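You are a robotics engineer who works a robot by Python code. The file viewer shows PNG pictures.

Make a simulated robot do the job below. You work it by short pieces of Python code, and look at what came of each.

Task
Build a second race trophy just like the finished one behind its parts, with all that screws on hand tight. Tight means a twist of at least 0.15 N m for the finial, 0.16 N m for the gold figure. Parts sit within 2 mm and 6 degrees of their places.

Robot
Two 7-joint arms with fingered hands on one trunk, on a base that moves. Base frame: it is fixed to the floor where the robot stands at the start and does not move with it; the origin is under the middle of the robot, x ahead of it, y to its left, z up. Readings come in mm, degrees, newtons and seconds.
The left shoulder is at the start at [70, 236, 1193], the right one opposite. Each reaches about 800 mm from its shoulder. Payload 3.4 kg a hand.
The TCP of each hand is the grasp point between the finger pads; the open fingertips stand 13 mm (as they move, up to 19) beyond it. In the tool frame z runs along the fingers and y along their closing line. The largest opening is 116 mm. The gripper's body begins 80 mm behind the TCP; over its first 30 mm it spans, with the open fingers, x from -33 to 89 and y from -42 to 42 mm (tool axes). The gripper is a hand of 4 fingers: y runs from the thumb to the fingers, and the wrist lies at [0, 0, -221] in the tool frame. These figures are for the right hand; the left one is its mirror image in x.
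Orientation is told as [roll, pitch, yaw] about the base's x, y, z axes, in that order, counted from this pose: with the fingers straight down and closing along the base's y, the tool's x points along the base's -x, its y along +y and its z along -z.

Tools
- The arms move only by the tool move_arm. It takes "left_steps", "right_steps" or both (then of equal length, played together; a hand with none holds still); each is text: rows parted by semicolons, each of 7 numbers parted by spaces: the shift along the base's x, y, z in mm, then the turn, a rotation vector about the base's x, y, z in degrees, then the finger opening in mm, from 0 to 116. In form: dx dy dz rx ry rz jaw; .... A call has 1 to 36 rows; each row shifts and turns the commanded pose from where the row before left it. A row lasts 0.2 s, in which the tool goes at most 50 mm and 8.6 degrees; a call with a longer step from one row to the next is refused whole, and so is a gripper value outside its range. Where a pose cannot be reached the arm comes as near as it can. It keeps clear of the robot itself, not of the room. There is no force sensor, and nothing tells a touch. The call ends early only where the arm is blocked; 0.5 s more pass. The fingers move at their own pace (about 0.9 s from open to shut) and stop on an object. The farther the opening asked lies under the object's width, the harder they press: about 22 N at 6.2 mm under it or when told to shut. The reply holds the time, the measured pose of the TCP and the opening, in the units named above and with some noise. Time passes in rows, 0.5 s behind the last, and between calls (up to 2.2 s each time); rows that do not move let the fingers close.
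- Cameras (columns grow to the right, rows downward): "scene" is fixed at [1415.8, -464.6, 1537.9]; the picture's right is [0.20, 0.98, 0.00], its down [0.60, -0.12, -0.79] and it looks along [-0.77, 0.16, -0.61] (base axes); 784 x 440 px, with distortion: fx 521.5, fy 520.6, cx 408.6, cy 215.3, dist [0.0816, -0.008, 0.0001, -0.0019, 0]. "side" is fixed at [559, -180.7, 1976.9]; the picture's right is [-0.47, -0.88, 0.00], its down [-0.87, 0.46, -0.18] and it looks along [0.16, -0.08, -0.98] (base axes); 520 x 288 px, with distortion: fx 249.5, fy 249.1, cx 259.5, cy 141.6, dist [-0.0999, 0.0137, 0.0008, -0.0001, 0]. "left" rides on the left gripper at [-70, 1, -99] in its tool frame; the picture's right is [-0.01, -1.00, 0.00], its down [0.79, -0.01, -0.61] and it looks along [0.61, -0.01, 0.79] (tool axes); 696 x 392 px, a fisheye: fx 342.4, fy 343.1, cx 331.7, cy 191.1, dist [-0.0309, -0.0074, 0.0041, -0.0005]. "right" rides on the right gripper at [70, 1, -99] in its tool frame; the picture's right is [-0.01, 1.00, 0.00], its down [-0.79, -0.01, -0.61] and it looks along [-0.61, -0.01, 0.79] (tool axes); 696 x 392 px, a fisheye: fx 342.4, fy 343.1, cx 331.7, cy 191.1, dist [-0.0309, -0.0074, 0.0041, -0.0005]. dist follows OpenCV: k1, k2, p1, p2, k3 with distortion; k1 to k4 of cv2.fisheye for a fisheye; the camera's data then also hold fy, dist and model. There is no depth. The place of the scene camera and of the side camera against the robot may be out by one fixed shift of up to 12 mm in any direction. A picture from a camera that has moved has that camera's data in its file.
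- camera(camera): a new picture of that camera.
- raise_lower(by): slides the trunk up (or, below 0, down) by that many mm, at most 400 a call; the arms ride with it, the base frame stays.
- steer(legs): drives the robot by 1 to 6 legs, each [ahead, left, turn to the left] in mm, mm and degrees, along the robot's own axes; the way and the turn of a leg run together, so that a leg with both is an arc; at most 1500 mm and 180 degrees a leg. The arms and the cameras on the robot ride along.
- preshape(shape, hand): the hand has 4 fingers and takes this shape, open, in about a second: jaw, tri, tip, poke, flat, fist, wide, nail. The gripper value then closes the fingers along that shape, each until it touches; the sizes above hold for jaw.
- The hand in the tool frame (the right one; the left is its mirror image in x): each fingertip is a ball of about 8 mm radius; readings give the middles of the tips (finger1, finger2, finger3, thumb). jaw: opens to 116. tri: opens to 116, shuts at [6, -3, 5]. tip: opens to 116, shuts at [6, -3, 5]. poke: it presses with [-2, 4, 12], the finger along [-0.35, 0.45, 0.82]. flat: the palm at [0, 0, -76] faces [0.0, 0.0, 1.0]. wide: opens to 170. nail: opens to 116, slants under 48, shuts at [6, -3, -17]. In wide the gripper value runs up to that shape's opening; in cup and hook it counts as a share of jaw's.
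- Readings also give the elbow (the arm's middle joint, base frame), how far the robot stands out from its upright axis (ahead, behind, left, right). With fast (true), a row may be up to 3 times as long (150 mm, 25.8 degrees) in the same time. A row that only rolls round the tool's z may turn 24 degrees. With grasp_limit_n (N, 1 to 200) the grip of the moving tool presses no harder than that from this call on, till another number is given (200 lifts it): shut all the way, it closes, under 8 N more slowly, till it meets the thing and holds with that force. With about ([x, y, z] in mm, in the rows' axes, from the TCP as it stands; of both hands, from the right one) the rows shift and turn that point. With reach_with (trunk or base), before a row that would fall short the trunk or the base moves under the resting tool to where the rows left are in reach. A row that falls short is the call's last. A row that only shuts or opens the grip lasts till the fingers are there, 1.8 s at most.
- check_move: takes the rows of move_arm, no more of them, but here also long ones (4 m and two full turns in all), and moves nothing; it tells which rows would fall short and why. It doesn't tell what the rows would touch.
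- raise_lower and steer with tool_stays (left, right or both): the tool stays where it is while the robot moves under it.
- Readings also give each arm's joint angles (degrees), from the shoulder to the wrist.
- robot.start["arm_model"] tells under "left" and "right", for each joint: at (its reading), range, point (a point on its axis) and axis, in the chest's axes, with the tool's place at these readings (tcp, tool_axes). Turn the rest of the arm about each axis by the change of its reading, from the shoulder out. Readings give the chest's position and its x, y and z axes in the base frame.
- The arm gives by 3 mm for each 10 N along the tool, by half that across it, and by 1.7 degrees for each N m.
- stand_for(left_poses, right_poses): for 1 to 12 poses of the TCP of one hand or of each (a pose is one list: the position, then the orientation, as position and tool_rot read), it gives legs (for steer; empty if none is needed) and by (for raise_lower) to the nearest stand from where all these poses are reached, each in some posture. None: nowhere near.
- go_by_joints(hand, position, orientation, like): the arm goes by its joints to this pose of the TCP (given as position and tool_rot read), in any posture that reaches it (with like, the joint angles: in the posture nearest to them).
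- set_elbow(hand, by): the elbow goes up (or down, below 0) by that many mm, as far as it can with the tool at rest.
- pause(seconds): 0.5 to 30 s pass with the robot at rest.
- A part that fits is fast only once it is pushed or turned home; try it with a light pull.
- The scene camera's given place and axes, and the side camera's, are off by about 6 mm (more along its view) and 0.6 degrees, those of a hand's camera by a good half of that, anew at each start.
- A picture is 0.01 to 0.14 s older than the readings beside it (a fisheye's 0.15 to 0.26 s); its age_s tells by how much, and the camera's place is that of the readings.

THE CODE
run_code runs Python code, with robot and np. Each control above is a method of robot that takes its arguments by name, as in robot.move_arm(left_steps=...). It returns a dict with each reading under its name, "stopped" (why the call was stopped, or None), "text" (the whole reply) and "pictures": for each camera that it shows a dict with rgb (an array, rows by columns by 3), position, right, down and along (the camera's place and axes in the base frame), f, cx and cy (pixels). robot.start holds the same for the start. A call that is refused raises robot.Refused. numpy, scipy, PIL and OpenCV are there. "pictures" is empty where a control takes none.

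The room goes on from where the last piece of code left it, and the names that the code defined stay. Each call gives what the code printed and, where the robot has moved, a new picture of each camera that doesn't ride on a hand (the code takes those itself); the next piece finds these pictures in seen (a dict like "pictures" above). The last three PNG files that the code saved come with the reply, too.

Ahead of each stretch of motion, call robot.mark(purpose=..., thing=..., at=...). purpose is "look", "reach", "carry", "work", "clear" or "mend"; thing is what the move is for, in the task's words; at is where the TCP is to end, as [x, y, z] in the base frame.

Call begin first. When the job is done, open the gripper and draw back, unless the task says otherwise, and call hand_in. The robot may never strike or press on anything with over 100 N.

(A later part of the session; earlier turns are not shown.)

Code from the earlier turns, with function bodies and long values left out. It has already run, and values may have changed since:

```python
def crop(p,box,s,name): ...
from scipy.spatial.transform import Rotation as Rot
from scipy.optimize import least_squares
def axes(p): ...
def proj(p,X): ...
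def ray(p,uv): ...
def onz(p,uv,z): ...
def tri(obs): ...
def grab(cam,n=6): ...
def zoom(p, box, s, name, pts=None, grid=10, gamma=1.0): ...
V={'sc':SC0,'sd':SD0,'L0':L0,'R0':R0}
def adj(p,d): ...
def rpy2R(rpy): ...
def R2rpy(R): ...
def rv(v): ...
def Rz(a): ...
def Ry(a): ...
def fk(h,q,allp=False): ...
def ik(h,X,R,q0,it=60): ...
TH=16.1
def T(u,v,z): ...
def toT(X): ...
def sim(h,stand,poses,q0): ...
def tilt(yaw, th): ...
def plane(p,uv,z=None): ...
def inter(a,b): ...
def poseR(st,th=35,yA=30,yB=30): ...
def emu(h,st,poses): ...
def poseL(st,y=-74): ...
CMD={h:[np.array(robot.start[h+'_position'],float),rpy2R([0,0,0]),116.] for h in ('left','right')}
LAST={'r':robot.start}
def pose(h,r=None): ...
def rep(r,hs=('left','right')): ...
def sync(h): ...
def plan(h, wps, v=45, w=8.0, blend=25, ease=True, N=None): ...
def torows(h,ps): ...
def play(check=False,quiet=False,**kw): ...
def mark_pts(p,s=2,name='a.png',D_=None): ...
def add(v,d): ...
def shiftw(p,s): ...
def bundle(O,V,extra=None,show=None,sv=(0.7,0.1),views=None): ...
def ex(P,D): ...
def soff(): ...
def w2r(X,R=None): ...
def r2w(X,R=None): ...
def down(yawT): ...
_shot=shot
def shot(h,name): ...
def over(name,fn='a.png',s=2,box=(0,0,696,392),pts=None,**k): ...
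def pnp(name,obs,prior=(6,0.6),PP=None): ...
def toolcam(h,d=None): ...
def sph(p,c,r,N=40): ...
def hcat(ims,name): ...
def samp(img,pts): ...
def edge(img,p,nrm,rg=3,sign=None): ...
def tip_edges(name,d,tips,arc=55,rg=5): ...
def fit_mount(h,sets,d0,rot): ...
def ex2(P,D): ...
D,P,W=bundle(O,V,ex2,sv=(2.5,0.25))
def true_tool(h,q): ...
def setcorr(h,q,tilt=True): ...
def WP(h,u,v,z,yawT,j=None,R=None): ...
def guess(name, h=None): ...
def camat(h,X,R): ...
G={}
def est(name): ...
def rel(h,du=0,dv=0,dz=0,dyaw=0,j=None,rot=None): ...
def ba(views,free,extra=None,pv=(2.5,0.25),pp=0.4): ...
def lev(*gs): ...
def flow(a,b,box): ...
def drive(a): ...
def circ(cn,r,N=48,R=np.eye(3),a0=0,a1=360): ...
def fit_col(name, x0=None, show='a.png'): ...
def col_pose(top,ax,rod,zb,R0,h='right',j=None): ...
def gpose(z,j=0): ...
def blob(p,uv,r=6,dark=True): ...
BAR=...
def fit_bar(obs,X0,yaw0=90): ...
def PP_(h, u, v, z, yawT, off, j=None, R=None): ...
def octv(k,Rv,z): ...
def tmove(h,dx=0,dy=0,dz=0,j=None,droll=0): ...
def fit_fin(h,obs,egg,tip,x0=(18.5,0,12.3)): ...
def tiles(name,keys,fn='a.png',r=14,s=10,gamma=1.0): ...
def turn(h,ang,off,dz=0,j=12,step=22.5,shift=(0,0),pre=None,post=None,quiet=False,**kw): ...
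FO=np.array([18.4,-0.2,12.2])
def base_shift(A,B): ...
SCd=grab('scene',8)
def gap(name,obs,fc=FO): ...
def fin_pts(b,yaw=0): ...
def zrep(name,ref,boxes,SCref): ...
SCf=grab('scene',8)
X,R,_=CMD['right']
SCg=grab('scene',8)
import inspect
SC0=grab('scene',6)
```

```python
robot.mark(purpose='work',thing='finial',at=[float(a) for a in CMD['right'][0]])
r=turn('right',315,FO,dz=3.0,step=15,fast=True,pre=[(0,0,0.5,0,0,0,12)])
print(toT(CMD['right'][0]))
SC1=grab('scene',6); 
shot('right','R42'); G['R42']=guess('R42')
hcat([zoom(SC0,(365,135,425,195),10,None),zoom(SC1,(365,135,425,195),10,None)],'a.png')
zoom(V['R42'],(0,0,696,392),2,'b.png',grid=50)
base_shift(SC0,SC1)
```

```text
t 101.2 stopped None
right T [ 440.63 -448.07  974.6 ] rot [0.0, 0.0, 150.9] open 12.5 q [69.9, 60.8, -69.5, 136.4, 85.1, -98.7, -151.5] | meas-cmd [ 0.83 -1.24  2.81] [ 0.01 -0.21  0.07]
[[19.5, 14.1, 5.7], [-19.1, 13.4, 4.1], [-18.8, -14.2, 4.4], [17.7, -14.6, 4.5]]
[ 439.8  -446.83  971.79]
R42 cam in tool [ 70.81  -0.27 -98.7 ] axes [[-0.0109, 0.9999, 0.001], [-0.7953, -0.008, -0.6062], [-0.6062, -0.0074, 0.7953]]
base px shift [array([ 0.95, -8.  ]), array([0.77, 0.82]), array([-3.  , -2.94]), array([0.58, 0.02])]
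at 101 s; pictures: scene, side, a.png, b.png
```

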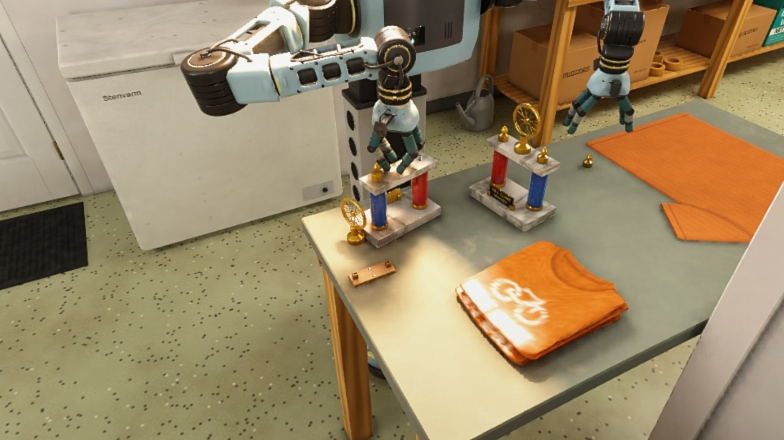

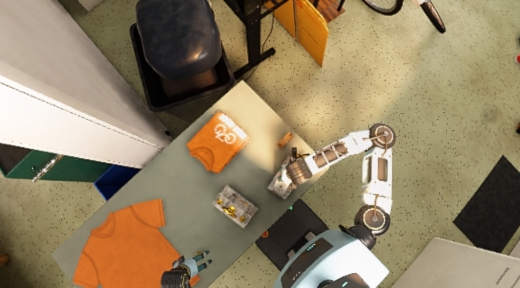

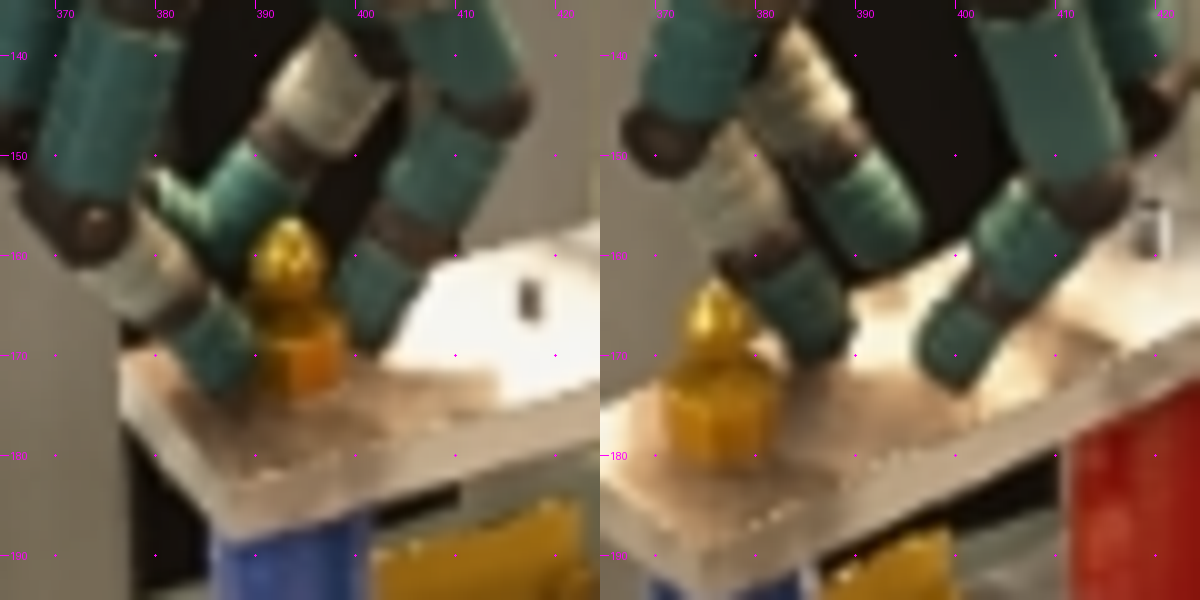

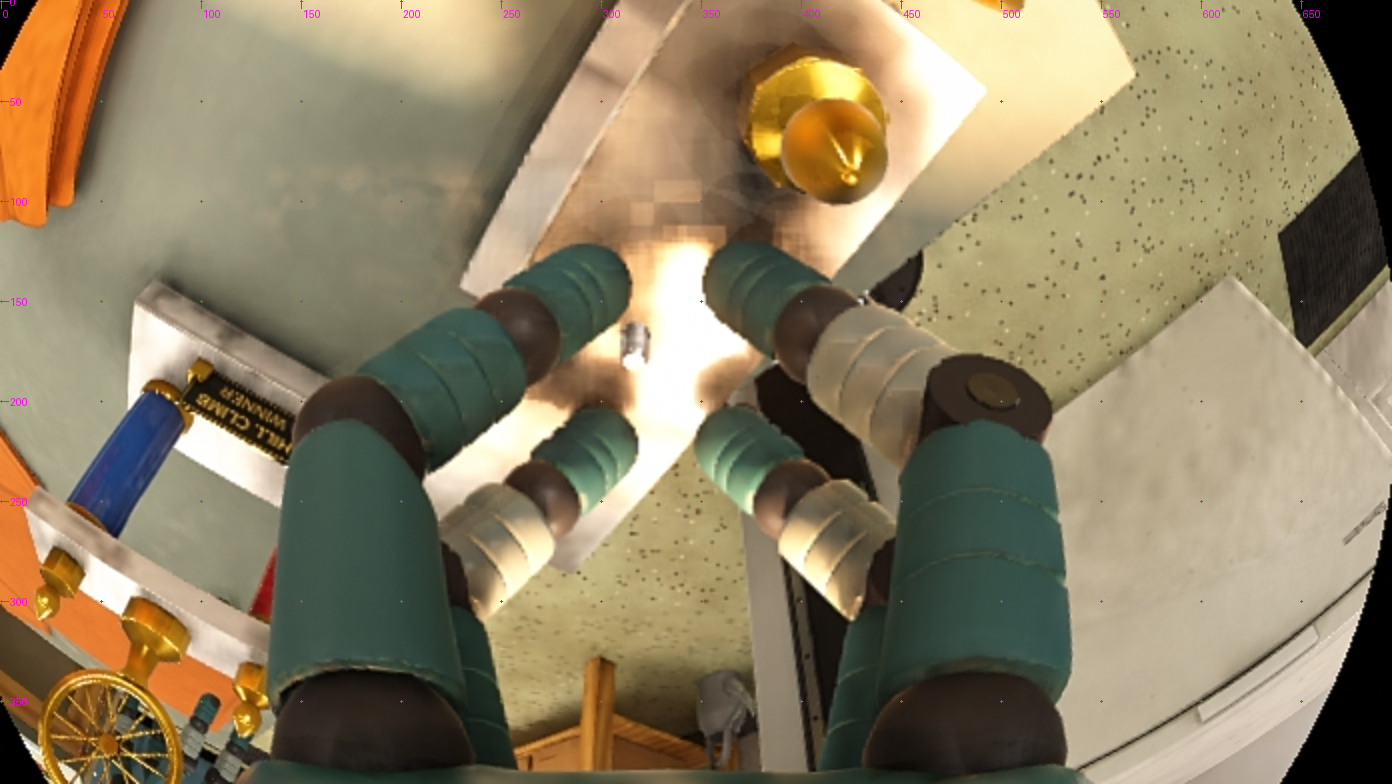

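```python
hcat([zoom(SC0,(330,120,470,260),6,None),zoom(SC1,(330,120,470,260),6,None)],'a.png')
SD1=grab('side',6); zoom(SD1,(240,120,340,220),9,'b.png')
print(LAST['r']['text'])
```

```text
clock: 101.2
left_position: [420.8, 193.9, 932.8]
left_tool_rot: [-0.1, -0.5, 170.5]
left_opening: 114.3
left_shape: jaw
left_fingertips: [[-19.5, 66.1, 4.3], [19.0, 65.6, 4.2], [19.0, -66.1, 4.9], [-19.7, -65.6, 3.9]]
left_joint angles: [89.8, 89.0, -98.1, 129.2, -95.5, 83.9, 105.2]
left_elbow: [132.3, 292.4, 1191.0]
right_position: [547.6, -308.3, 974.6]
right_tool_rot: [0.0, 0.0, 150.9]
right_opening: 12.5
right_shape: tri
right_fingertips: [[19.5, 14.1, 5.7], [-19.1, 13.4, 4.1], [-18.8, -14.2, 4.4], [17.7, -14.6, 4.5]]
right_joint angles: [69.9, 60.8, -69.5, 136.4, 85.1, -98.7, -151.5]
right_elbow: [512.4, -608.5, 1151.3]
right joints allow a turn about the tool's z of: [320.0, -20.0]
trunk travel left (down, up): [-700.0, 240.0]
robot x, y, heading: [173.1, -223.4, 15.9]
stands out: [410.0, 263.0, 574.0, 528.0]
chest position: [177.3, -225.0, 1195.5]
chest axes: [[0.962, 0.2731, -0.0019], [-0.2731, 0.962, -0.0005], [0.0017, 0.0011, 1.0]]
at 101 s; pictures: a.png, b.png
```

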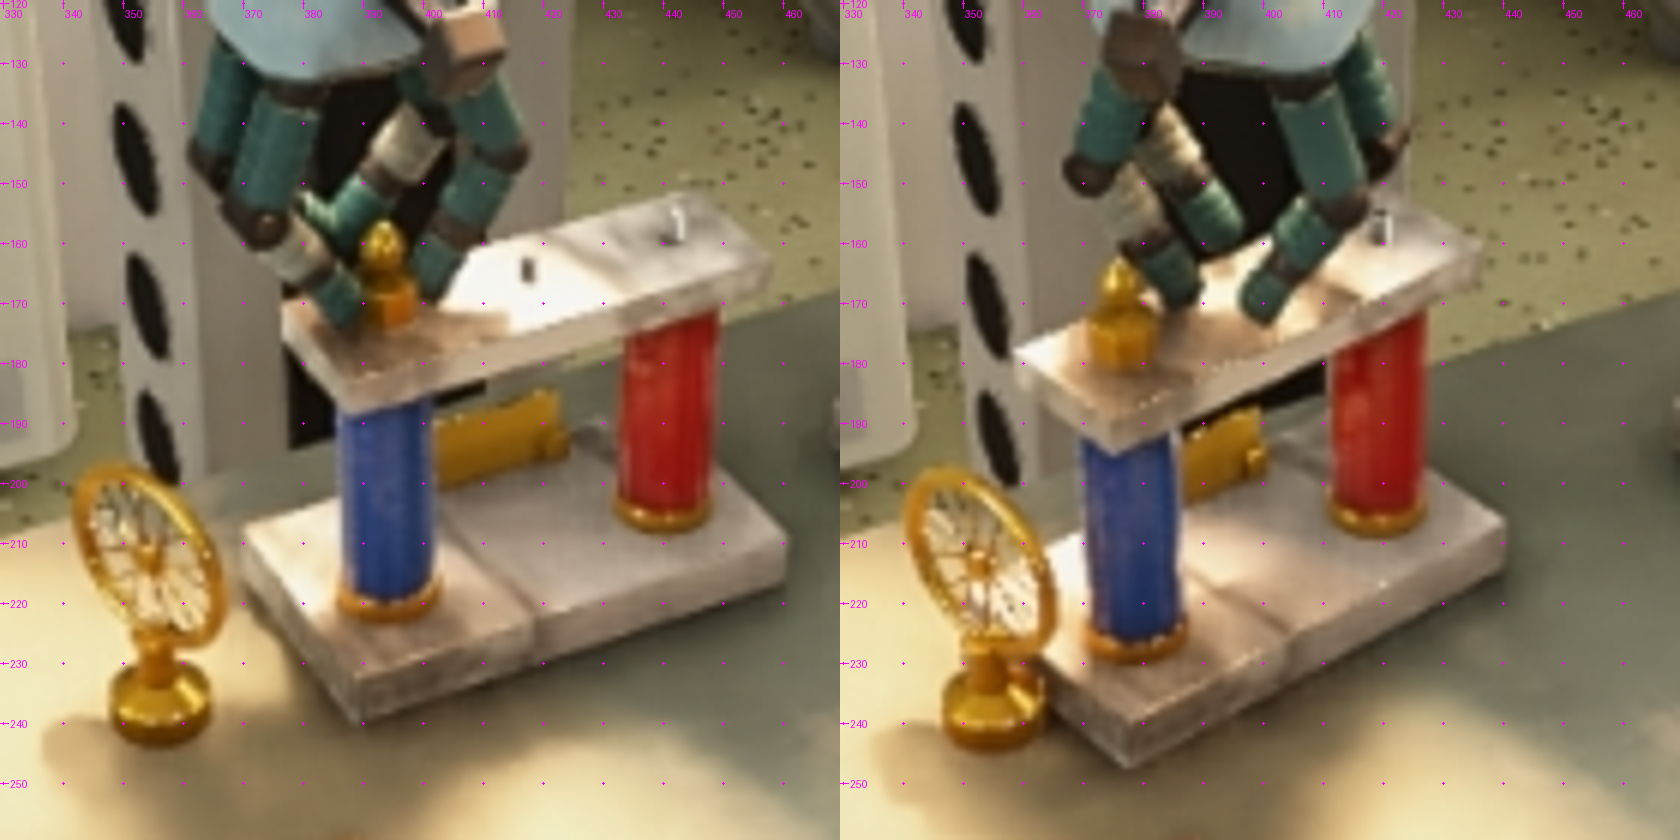

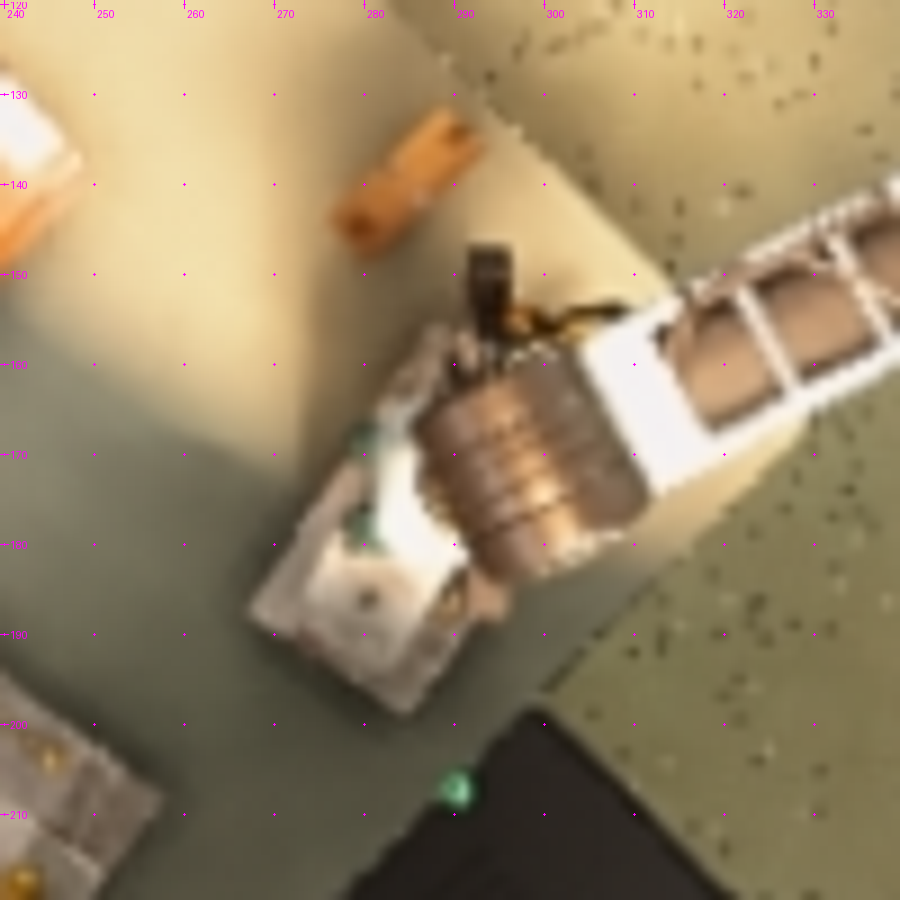

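```python
zoom(V['R42'],(340,0,510,130),8,'a.png',grid=10,gamma=0.8)
over('R42','b.png')
zoom(SC1,(335,140,455,260),10,'c.png')
print({k:toT(v).round(1).tolist() for k,v in P.items()}); print(BAR)
```

```text
{'B1': [395.1, -492.5, 842.4], 'B2': [395.8, -319.7, 842.7], 'B3': [491.5, -319.8, 842.7], 'B4': [490.3, -492.3, 842.3], 'rAf': [455.3, -351.2, 842.7], 'rBf': [454.8, -462.0, 843.0], 'rAt': [455.7, -351.0, 968.0], 'rBt': [454.3, -460.6, 968.0], 'hF': [510.4, -46.8, 832.8], 'hN': [400.3, -39.9, 832.8], 'T1': [536.6, -22.4, 832.5], 'T2': [533.8, -74.9, 832.7], 'T3': [376.4, -12.4, 832.9], 'T4': [373.7, -64.4, 832.8], 'red': [756.0, -532.8, 919.1], 'blue': [877.4, -521.0, 918.9], 'tab1': [330.5, -627.0, 819.0], 'tab2': [925.7, -629.7, 819.1], 'hub': [452.1, -548.7, 888.2], 'f1b': [561.4, -397.5, 844.0], 'f2b': [459.0, 69.4, 843.6], 'clA': [409.5, -372.2, 849.4], 'clB': [409.1, -441.0, 849.2], 'pl1': [564.0, -601.3, 856.2], 'pl2': [564.8, -529.9, 856.3], 'scr': [553.3, -565.3, 826.6], 'mhub': [501.7, -185.9, 1027.9], 'M1': [426.9, -259.8, 842.5], 'M2': [595.6, -228.3, 842.6], 'Mt1': [427.4, -225.6, 957.5], 'Mt2': [583.2, -198.4, 957.6], 'stud': [455.4, -43.8, 841.6], 'scr2': [574.6, -565.3, 826.6], 'h1': [548.8, -522.5, 825.6], 'h2': [580.2, -522.6, 825.6], 'h3': [580.0, -608.4, 825.6], 'h4': [547.8, -608.0, 825.6], 'cAb': [410.2, -366.8, 842.6], 'cAt': [410.1, -366.8, 853.6], 'barc--': [480.9, -486.7, 957.5], 'barc-+': [428.9, -486.7, 957.2], 'barc++': [429.0, -326.7, 957.2], 'barc+-': [481.0, -326.7, 957.6], 'barhN': [454.9, -461.7, 957.4], 'barhF': [455.0, -351.7, 957.4], 'barst': [454.9, -406.7, 967.4]}
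{'hF': (55, 0, 0), 'hN': (-55, 0, 0), 'st': (0, 0, 10), 'c--': (-80, -26, 0), 'c-+': (-80, 26, 0), 'c++': (80, 26, 0), 'c+-': (80, -26, 0), 'b--': (-80, -26, -14), 'b-+': (-80, 26, -14), 'b+-': (80, -26, -14), 'rA': (55, 0, 11.0)}
at 101 s; pictures: a.png, b.png, c.png
```

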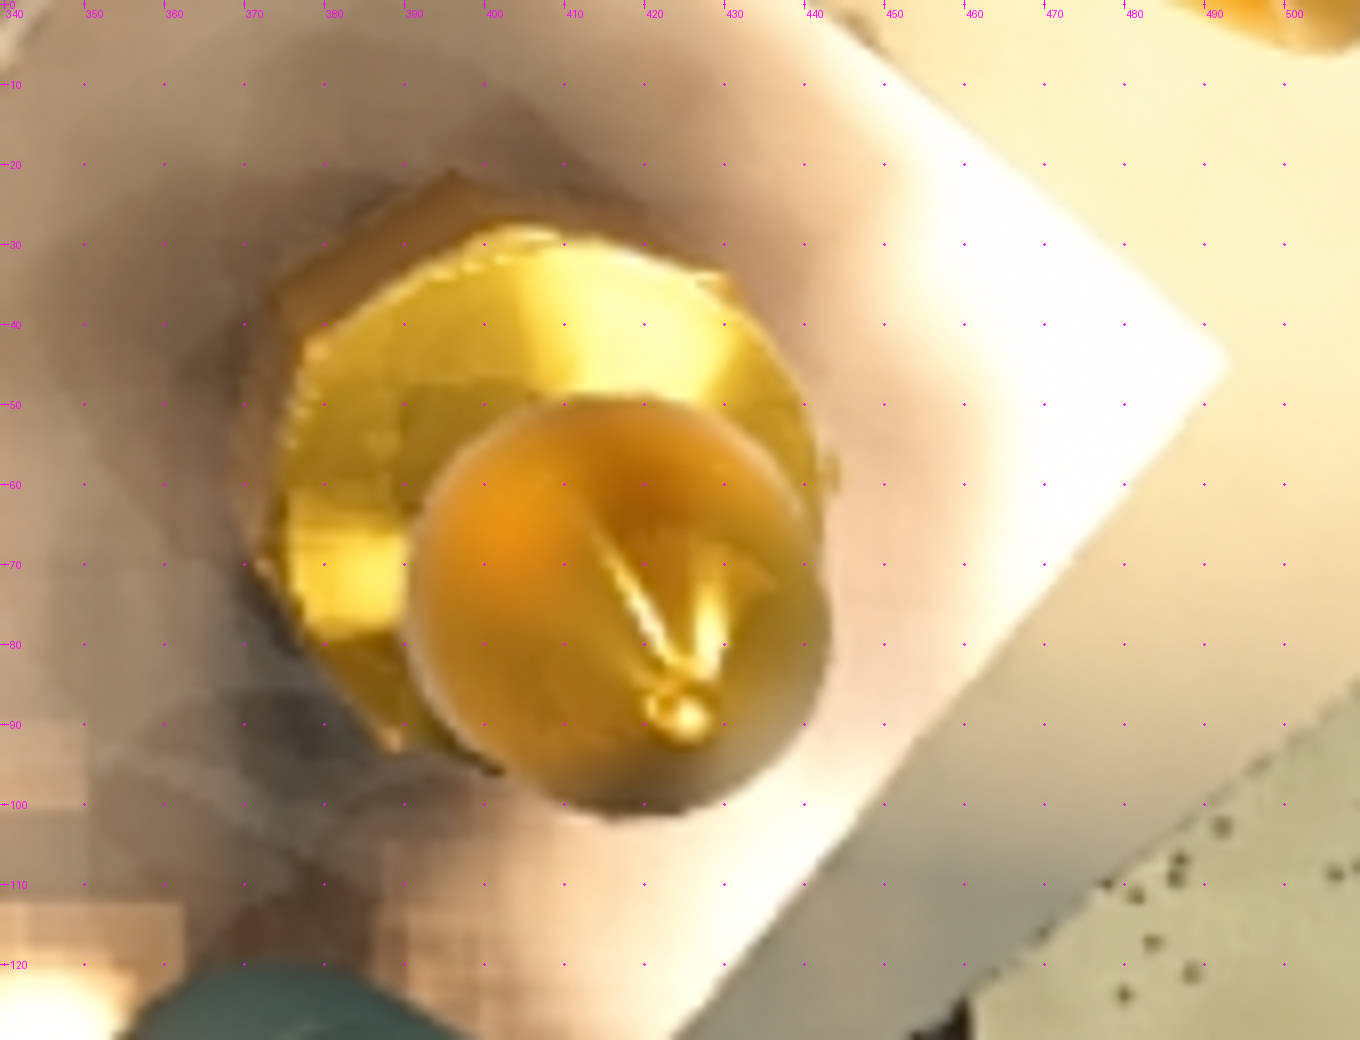

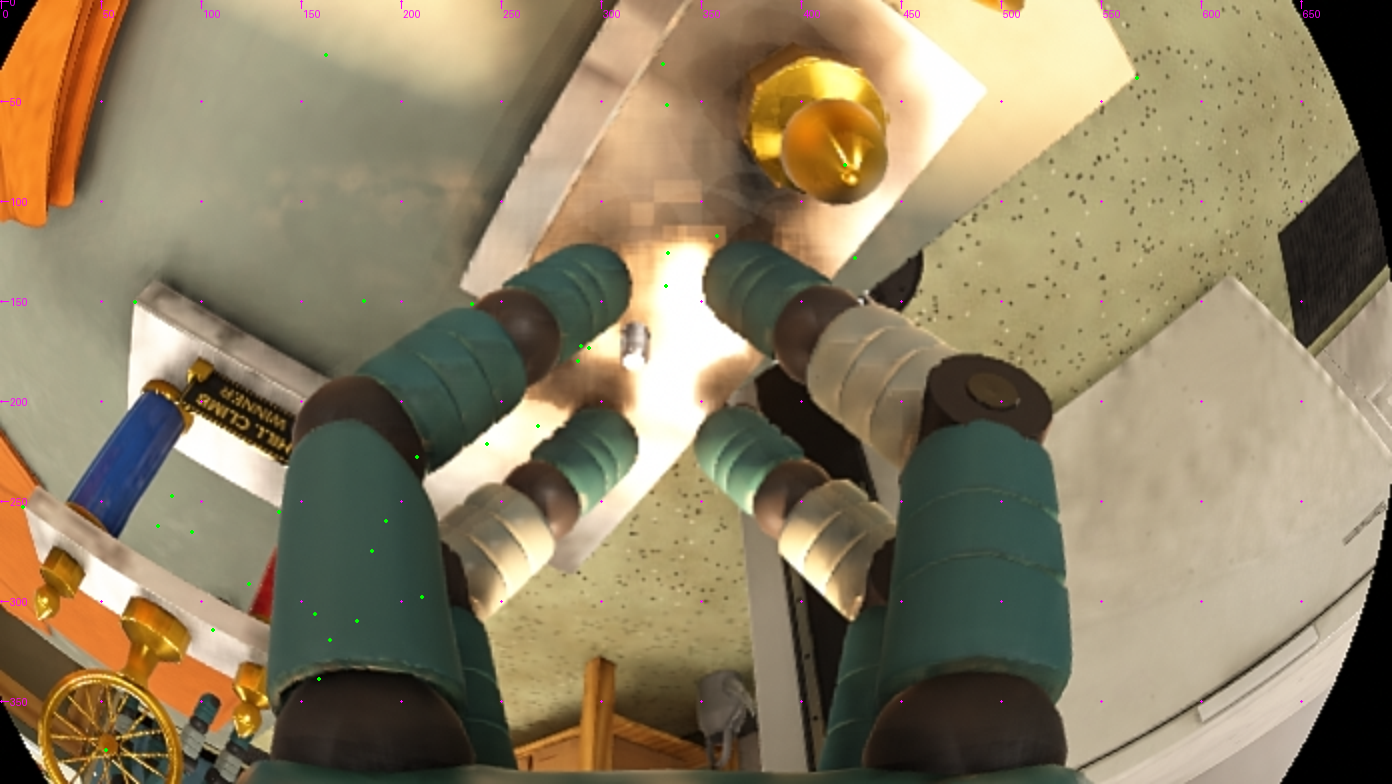

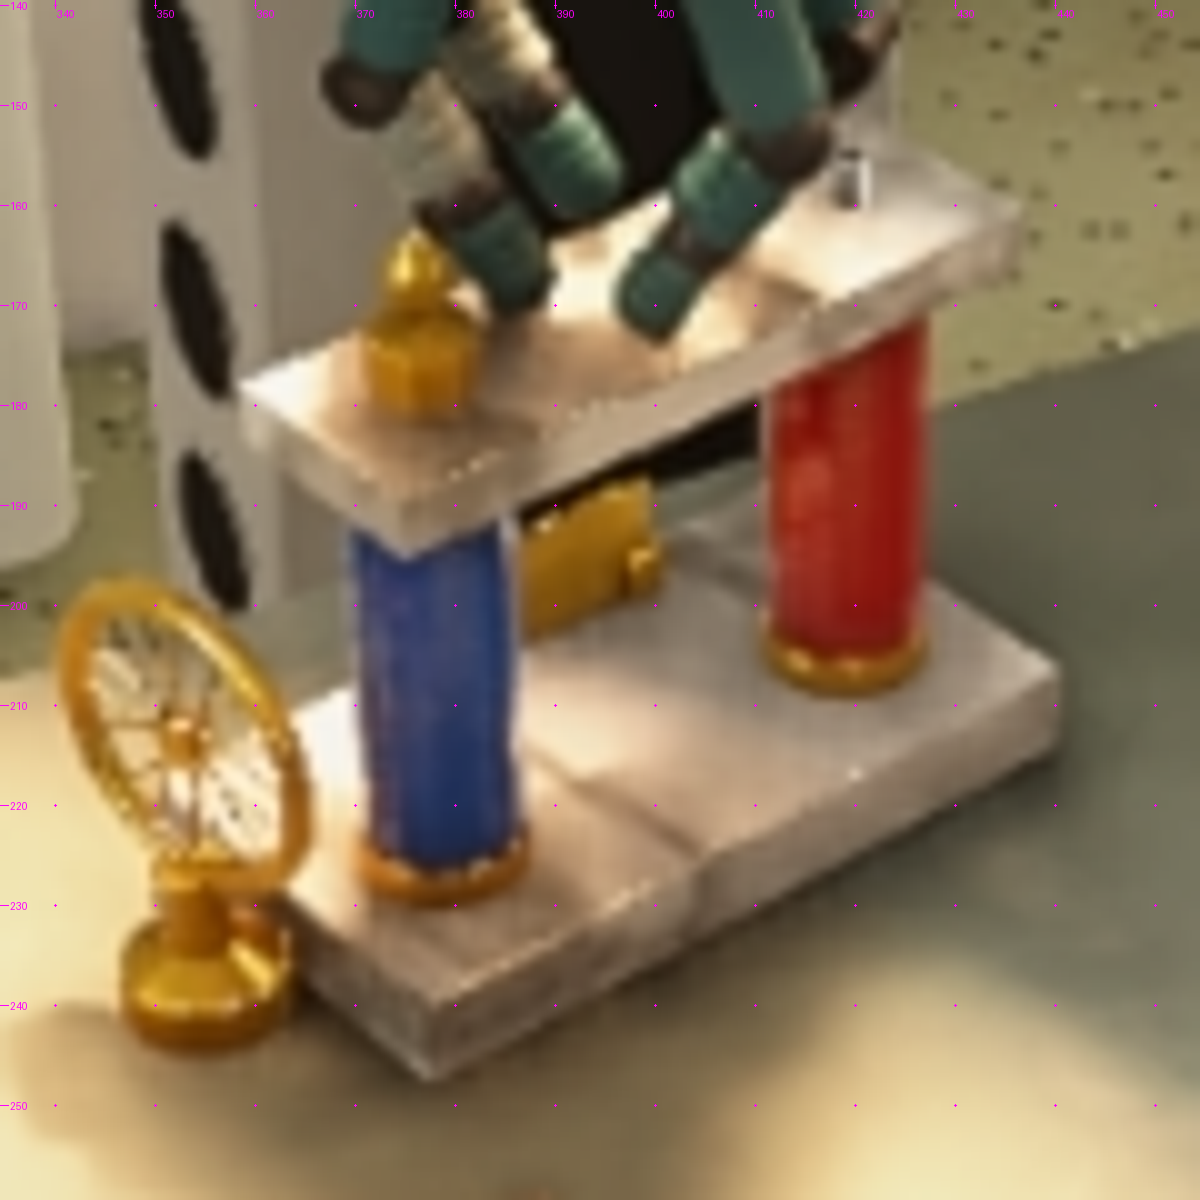

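```python
tiles('R42',['tab1','M2','Mt2','mhub'],'a.png')
hcat([zoom(V['R42'],(300,150,335,190),12,None,grid=5),zoom(V['R42'],(265,265,305,295),12,None,grid=5),zoom(V['R42'],(215,125,250,160),12,None,grid=5)],'b.png')
sc=W['sc']
for nm,uv,z in [('B4',(377.5,239.5),842.5),('B3',(440.2,206.3),842.7),('B4b',(377.5,247.5),819.1),('c--',(375,189.5),957.3),('c-+',(358.3,178.2),957.3),('c+-',(436.7,160),957.3),('hub',(352.6,213.3),888.2)]:
    print(nm,toT(onz(sc,np.array(uv),z)))
print(proj(sc,P['hub']))
```

```text
B4 [ 500.11 -522.7   842.5 ]
B3 [ 463.11 -354.88  842.7 ]
B4b [ 497.81 -522.53  819.1 ]
c-- [ 489.01 -518.23  957.3 ]
c-+ [ 439.35 -531.02  957.3 ]
c+- [ 452.39 -362.06  957.3 ]
hub [ 453.17 -553.74  888.2 ]
[[354.71 212.27]]
at 101 s; pictures: a.png, b.png
```

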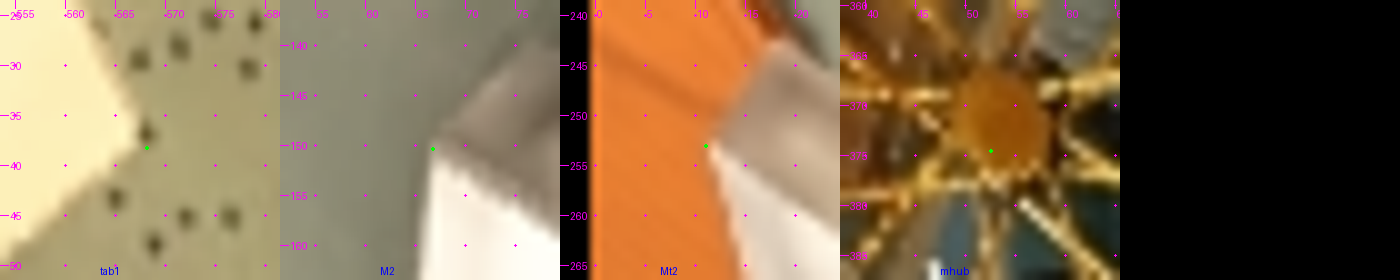

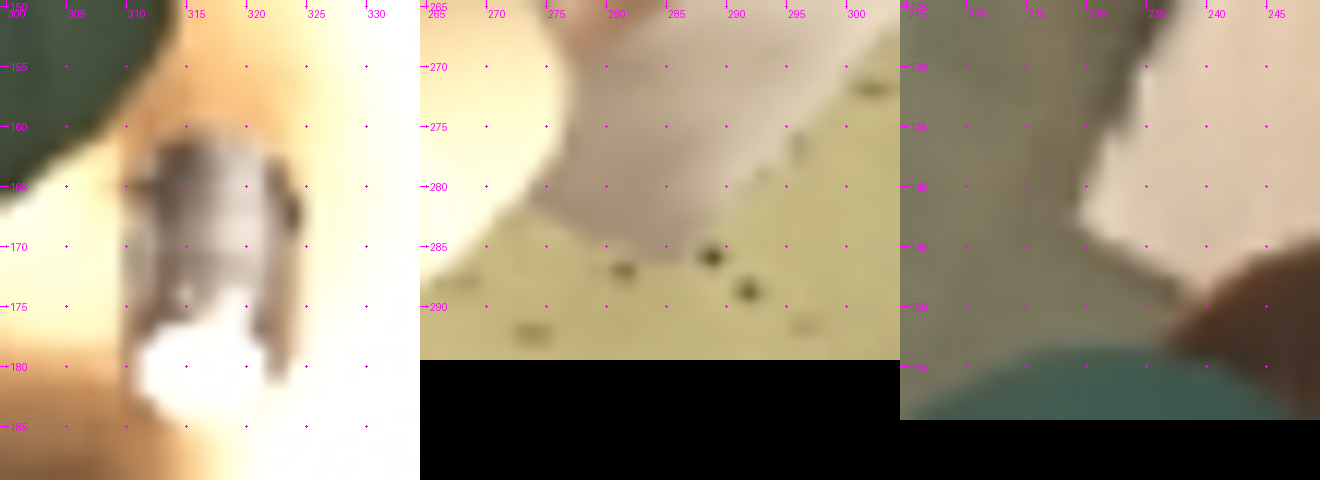

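```python
add('R42',{'tab1':(567.6,37.5),'M2':(66.3,149.5),'Mt2':(11.0,252.8)})
ba(['R42'],[],pv=(4,0.3)); 
c=W['R42']
Xb,Rb=fit_bar([(c,{'c-+':(493.2,44.5),'c++':(285.3,287.2),'st':(317,179.5)}),(sc,{'c--':(375,189.5),'c-+':(358.3,178.2),'c+-':(436.7,160)})],[458,-444,957],yaw0=103)
print(R2rpy(Rz(-TH)@Rb))
# finial: top vertices of the prism
vs=[(404.5,27.6),(430.8,34.0),(444.3,58.5),(388.5,93.5),(372,70.5),(378,42.5)]
def fit_fw(c,vs,egg,tip,x0,bot=(),sc_egg=None):
    def un(x): return T(*x[:3]),Rz(TH+x[3])@rv([x[4],x[5],0])
    def f(x):
        b,R=un(x); pv=proj(c,[b+R@octv(k,11.45,11.56) for k in range(8)]); pb=proj(c,[b+R@octv(k,11.45,0) for k in range(8)]); r=[]
        for uv in vs: d=pv-uv; r.append(d[np.argmin((d**2).sum(1))]/0.5)
        for uv in bot: d=pb-uv; r.append(d[np.argmin((d**2).sum(1))]/0.7)
        if egg is not None: r.append((proj(c,b+R@[0,0,23.35])[0]-egg)/0.4)
        if tip is not None: r.append((proj(c,b+R@[0,0,33.27])[0]-tip)/1.0)
        if sc_egg is not None: r.append((proj(sc,b+R@[0,0,23.35])[0]-sc_egg)/0.3)
        r.append(x[4:]/3); return np.concatenate(r)
    s=min([least_squares(f,np.r_[x0,y,0,0],loss='soft_l1') for y in (0,15,30)],key=lambda s:s.cost); print('finial',s.x,'rms',np.std(s.fun)); return un(s.x)
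b,Rf=fit_fw(c,vs,(416.5,75.3),(424.5,88.5),[469,-499,962],bot=[(396,20.8),(373,35.5)])
print('in bar',Rb.T@(b-Xb)); print(proj(sc,b+[0,0,23.35]))
X,R=true_tool('right',c); print('in tool',R.T@(b-X),'stud',R.T@(Xb+[0,0,10]-X))
zoom(SC1,(355,150,400,195),16,'a.png',pts=proj(sc,fin_pts(b)))
```

```text
R42 d [0.   0.15 0.32] TCP [ 441.19 -447.53  973.4 ] [  0.24  -0.14 135.03] {}
bar [ 446.43 -444.26  957.03   -0.17   -0.29   -0.64] holes [ 434.65 -390.53  957.31] [ 458.2  -497.98  956.75] [{'c-+': [0.1, -0.1], 'c++': [-0.1, 0.1], 'st': [0.1, -0.0]}, {'c--': [0.7, 0.0], 'c-+': [1.2, -0.4], 'c+-': [1.2, 0.3]}]
[-179.83    0.29  -77.64]
finial [ 459.42 -498.73  962.67   36.08   -0.01    1.45] rms 1.2703518649655814
in bar [-55.97  -1.05   5.92]
[[377.17 166.58]]
in tool [49.11 23.29 10.72] stud [ 1.4  -6.04  6.34]
at 101 s; pictures: a.png
```

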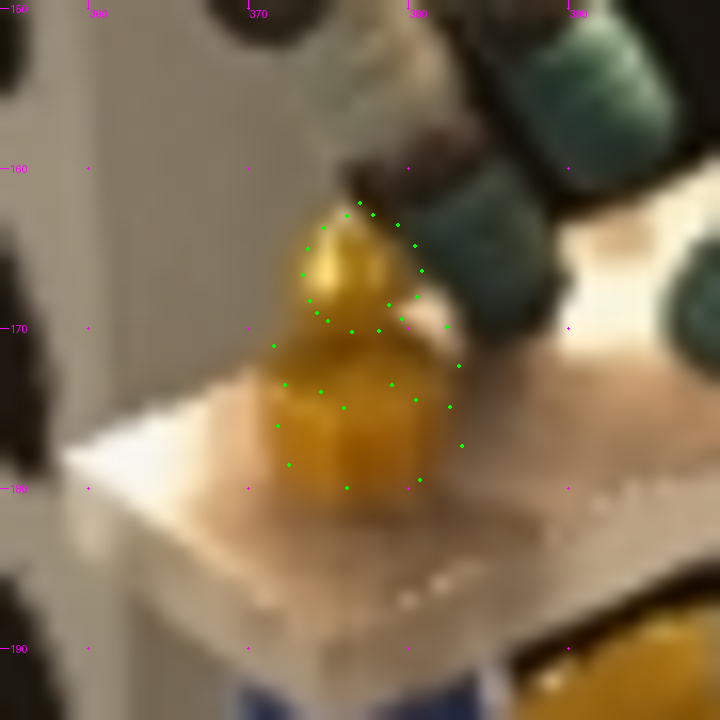

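```python
for h in ('left','right'):
    print(h,[(j['range']) for j in robot.start['arm_model'][h]['joints']] if 'joints' in robot.start['arm_model'][h] else robot.start['arm_model'][h])
print(V['R41']['tips'])
def sideR(psi,p):
    # left hand pointing along T-heading psi, p degrees below level, camera on top
    return Rz(TH+psi)@rv([0,-(90-p),0])@rpy2R([0,0,0])
R_=sideR(-40,0); print(toT(R_[:,2]),toT(R_[:,0]))
def chk(h,wps,v=200,w=30):
    ps=plan(h,wps,v=v,w=w,ease=False,blend=1e-3)
    X,R,_=CMD[h]; rows=[]
    for X2,R2,j in ps:
        rows.append(list(X2-X)+list(np.degrees(Rot.from_matrix(R2@R.T).as_rotvec()))+[j]); X,R=X2,R2
    print(len(rows),robot.check_move(**{h+'_steps':';'.join(' '.join(f'{a:.3f}' for a in r) for r in rows)})['text'])
A=np.array([434.65,-390.53])
for psi in (-35,-45,-55):
    d=np.array([np.cos(np.radians(psi)),np.sin(np.radians(psi))])
    q=A-70*d
    chk('left',[WP('left',430,-100,1105,100,40),WP('left',*A,1020,45,40),WP('left',*A,975,-45,40),WP('left',*A,1030,-45,40),WP('left',*(A-100*d),990,0,60,R=sideR(psi,45)),WP('left',*q,902,0,60,R=sideR(psi,0)),WP('left',*A,902,0,60,R=sideR(psi,0)),WP('left',455,-351,902,0,30,R=sideR(psi,0))])
zoom(SC1,(380,175,430,225),16,'a.png',grid=5)
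```

```text
left {'at': [99.83, 13.14, -87.95, 65.57, -83.03, 97.78, -36.89], 'range': [[-66.0, 170.0], [-23.0, 147.0], [-147.0, 147.0], [2.0, 144.0], [-164.0, 164.0], [-115.0, 115.0], [-172.0, 172.0]], 'point': [[67.1, 170.7, 0.0], [67.1, 237.6, 0.0], [145.8, 256.3, 13.8], [335.6, 271.9, 48.2], [415.8, 212.5, 65.1], [538.6, 49.1, 93.7], [538.8, 49.0, 38.7]], 'axis': [[0.0, -1.0, 0.0013], [-0.1731, 0.0012, 0.9849], [-0.9591, -0.2275, -0.1683], [0.181, -0.036, -0.9828], [-0.5948, 0.7918, -0.1385], [0.7994, 0.6008, 0.0018], [-0.0033, 0.0015, 1.0]], 'slides': [False, False, False, False, False, False, False], 'tcp': [539.3, 48.7, -127.7], 'tool_axes': [[-1.0, -0.0006, -0.0033], [-0.0006, 1.0, -0.0015], [0.0033, -0.0015, -1.0]]}
right {'at': [19.65, 105.27, 9.13, 122.66, 118.85, -105.41, -54.85], 'range': [[-66.0, 170.0], [-23.0, 147.0], [-147.0, 147.0], [2.0, 144.0], [-164.0, 164.0], [-115.0, 115.0], [-172.0, 172.0]], 'point': [[67.1, -167.7, 0.5], [67.1, -234.6, 0.6], [59.7, -313.7, 21.0], [67.8, -497.1, 82.4], [155.6, -465.8, 121.9], [318.0, -351.0, 177.2], [318.2, -351.1, 122.2]], 'axis': [[0.0, -1.0, 0.0013], [-0.9409, -0.0004, -0.3386], [-0.0892, -0.9644, 0.2491], [-0.4718, 0.2612, 0.8421], [0.7867, 0.5561, 0.2683], [0.5765, -0.8171, 0.0033], [0.004, -0.0012, -1.0]], 'slides': [False, False, False, False, False, False, False], 'tcp': [318.9, -351.3, -44.2], 'tool_axes': [[-1.0, -0.001, -0.004], [-0.001, 1.0, -0.0012], [0.004, -0.0012, -1.0]]}
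[[19.4, 15.0, 3.4], [-18.6, 5.0, -0.2], [-18.8, -5.0, 0.3], [18.8, -15.2, 2.9]]
[ 0.77 -0.64 -0.  ] [-0.  0. -1.]
11 left hand would fall short: row 4, 5, 6, 7, 8, 9, 10, 11 (row 4: the arm would meet the other arm; short by 16.0 mm and 4.0 degrees; another posture of the arm reaches the last pose; with reach_with the robot looks for a place from which the rows are in reach)
left fingertips at the last pose, as now bent (base frame): [[559.0, -151.0, 917.0], [560.0, -151.0, 879.0], [516.0, -275.0, 878.0], [515.0, -275.0, 916.0]]
11 left hand would fall short: row 4, 5, 6, 7, 8, 9, 10, 11 (row 4: the arm would meet the other arm; short by 17.0 mm and 4.0 degrees; another posture of the arm reaches the last pose; with reach_with the robot looks for a place from which the rows are in reach)
left fingertips at the last pose, as now bent (base frame): [[570.0, -156.0, 917.0], [570.0, -156.0, 879.0], [505.0, -271.0, 878.0], [504.0, -271.0, 916.0]]
11 left hand would fall short: row 4, 5, 6, 7, 9, 10, 11 (row 4: the arm would meet the other arm; short by 16.0 mm and 4.0 degrees; another posture of the arm reaches the last pose; with reach_with the robot looks for a place from which the rows are in reach)
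left fingertips at the last pose, as now bent (base frame): [[579.0, -164.0, 917.0], [579.0, -163.0, 879.0], [495.0, -265.0, 878.0], [494.0, -265.0, 916.0]]
at 101 s; pictures: scene, side, a.png
```

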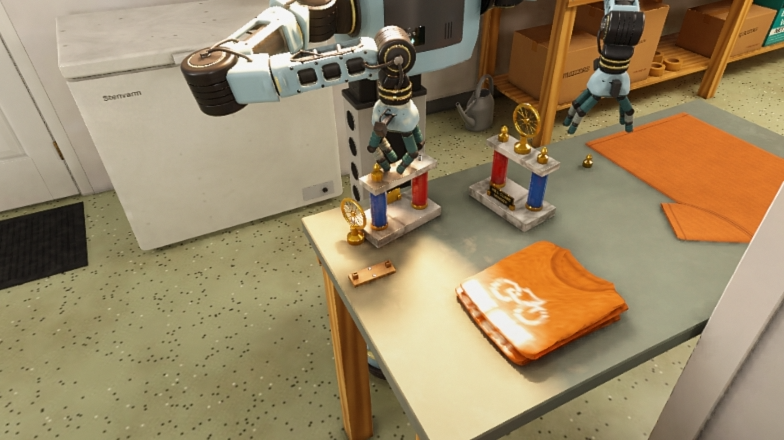

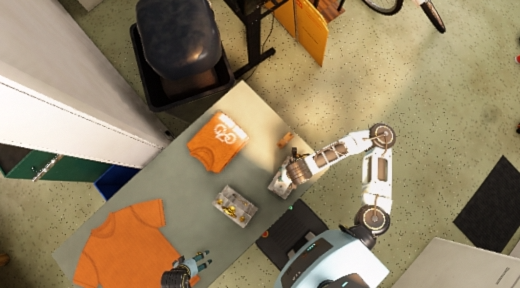

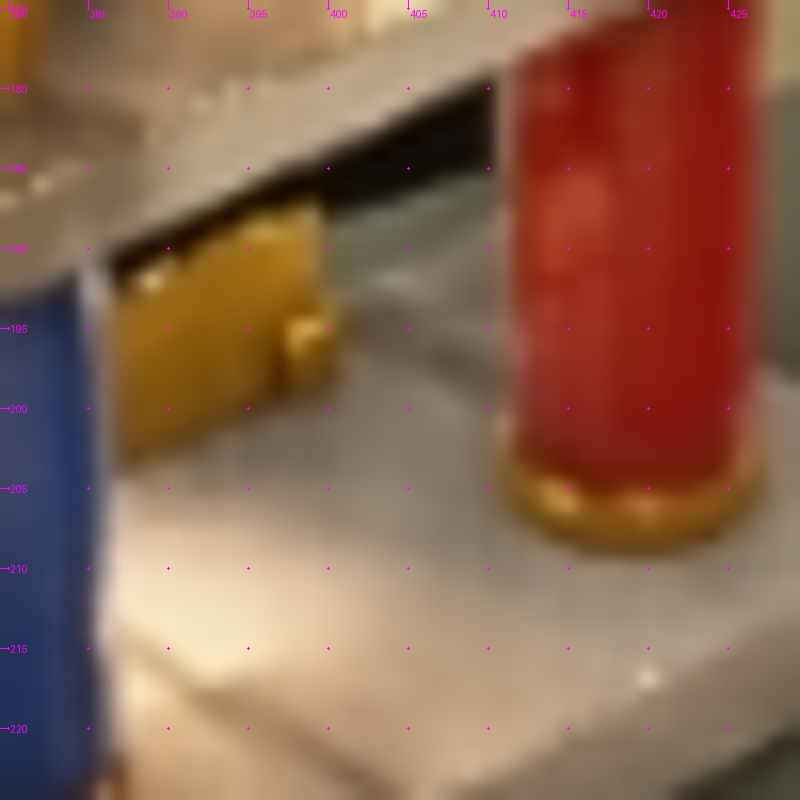

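```python
def rows_of(h,ps):
    X,R,_=CMD[h]; rows=[]
    for X2,R2,j in ps:
        rows.append(list(X2-X)+list(np.degrees(Rot.from_matrix(R2@R.T).as_rotvec()))+[j]); X,R=X2,R2
    return ';'.join(' '.join(f'{a:.3f}' for a in r) for r in rows)
def chk2(L=None,Rr=None):
    N=max(len(L or []),len(Rr or [])); a={}
    for h,p in (('left',L),('right',Rr)):
        if p: a[h+'_steps']=rows_of(h,list(p)+[p[-1]]*(N-len(p)))
    r=robot.check_move(**a); print(r['text']); return r
Rp=[WP('right',450,-620,1040,135,30)]
for psi,p in ((-35,0),(-45,0),(-55,0),(-45,10)):
    d=np.array([np.cos(np.radians(psi)),np.sin(np.radians(psi))])
    q=A-70*d
    print('psi',psi,p)
    r=chk2([WP('left',430,-100,1105,100,40),WP('left',*A,1020,45,40),WP('left',*A,975,-45,40),WP('left',*A,1030,-45,40),WP('left',*(A-100*d),990,0,60,R=sideR(psi,45)),WP('left',*q,902,0,60,R=sideR(psi,p)),WP('left',*A,902,0,60,R=sideR(psi,p)),WP('left',455,-351,902,0,30,R=sideR(psi,p))],Rp)
print(r.keys())
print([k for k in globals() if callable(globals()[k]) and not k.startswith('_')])
```

```text
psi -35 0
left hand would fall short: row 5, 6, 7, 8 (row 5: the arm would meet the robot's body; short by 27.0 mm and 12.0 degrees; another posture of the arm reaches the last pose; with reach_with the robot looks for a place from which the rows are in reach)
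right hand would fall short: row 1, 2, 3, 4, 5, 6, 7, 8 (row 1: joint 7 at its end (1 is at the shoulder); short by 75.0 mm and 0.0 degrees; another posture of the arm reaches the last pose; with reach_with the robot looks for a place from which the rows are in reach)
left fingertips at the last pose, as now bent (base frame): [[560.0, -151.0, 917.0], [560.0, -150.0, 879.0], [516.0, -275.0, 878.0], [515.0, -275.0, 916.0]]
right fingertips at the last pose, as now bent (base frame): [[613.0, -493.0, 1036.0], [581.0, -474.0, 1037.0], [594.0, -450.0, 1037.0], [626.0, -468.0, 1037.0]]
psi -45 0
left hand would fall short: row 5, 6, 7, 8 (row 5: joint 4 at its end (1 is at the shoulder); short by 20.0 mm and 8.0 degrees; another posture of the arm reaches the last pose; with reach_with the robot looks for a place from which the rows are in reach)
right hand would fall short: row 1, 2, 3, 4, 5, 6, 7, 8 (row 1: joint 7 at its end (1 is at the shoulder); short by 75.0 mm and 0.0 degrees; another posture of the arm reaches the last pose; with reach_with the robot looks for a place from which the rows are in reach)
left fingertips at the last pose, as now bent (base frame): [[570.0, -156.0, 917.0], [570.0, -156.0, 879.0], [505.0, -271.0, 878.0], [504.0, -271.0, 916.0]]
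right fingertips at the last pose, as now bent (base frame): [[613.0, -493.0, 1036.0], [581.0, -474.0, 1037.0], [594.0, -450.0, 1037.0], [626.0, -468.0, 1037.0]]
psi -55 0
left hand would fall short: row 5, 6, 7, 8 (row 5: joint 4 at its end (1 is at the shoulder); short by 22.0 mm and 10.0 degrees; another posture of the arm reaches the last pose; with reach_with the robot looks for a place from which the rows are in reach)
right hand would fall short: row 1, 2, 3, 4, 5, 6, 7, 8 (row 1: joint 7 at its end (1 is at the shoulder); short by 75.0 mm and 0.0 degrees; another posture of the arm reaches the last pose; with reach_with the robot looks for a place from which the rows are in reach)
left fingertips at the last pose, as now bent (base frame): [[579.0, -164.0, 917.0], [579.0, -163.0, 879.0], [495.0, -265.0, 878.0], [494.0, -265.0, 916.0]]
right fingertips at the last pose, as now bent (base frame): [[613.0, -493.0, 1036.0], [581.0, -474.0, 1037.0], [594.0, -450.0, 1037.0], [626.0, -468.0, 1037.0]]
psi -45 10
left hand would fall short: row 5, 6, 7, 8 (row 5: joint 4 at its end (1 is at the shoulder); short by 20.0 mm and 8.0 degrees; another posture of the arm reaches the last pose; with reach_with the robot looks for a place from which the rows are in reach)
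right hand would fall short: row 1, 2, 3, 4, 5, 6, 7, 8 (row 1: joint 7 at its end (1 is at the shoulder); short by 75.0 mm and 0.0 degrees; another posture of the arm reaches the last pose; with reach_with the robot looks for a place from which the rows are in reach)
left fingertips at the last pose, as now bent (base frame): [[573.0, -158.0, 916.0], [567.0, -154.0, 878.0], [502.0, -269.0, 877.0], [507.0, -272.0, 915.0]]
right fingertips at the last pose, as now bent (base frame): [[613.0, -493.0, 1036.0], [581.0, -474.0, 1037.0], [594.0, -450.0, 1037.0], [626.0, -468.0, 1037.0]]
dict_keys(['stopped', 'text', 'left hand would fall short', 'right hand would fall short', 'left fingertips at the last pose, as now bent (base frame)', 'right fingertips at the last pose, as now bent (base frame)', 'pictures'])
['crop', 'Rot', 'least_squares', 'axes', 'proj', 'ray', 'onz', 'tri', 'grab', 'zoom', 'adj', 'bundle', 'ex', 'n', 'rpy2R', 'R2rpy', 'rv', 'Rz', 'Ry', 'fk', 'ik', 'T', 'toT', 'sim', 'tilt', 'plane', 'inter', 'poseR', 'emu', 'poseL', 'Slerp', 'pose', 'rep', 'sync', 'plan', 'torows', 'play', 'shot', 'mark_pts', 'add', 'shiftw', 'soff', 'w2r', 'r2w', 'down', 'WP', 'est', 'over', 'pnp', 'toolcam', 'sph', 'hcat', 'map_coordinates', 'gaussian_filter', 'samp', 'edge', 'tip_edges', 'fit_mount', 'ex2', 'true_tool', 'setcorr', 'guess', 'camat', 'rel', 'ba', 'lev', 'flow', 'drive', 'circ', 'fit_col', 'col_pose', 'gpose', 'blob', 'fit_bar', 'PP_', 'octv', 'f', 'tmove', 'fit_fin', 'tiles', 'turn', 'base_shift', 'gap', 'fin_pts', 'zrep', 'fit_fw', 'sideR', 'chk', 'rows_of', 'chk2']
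at 101 s; pictures: scene, side
```

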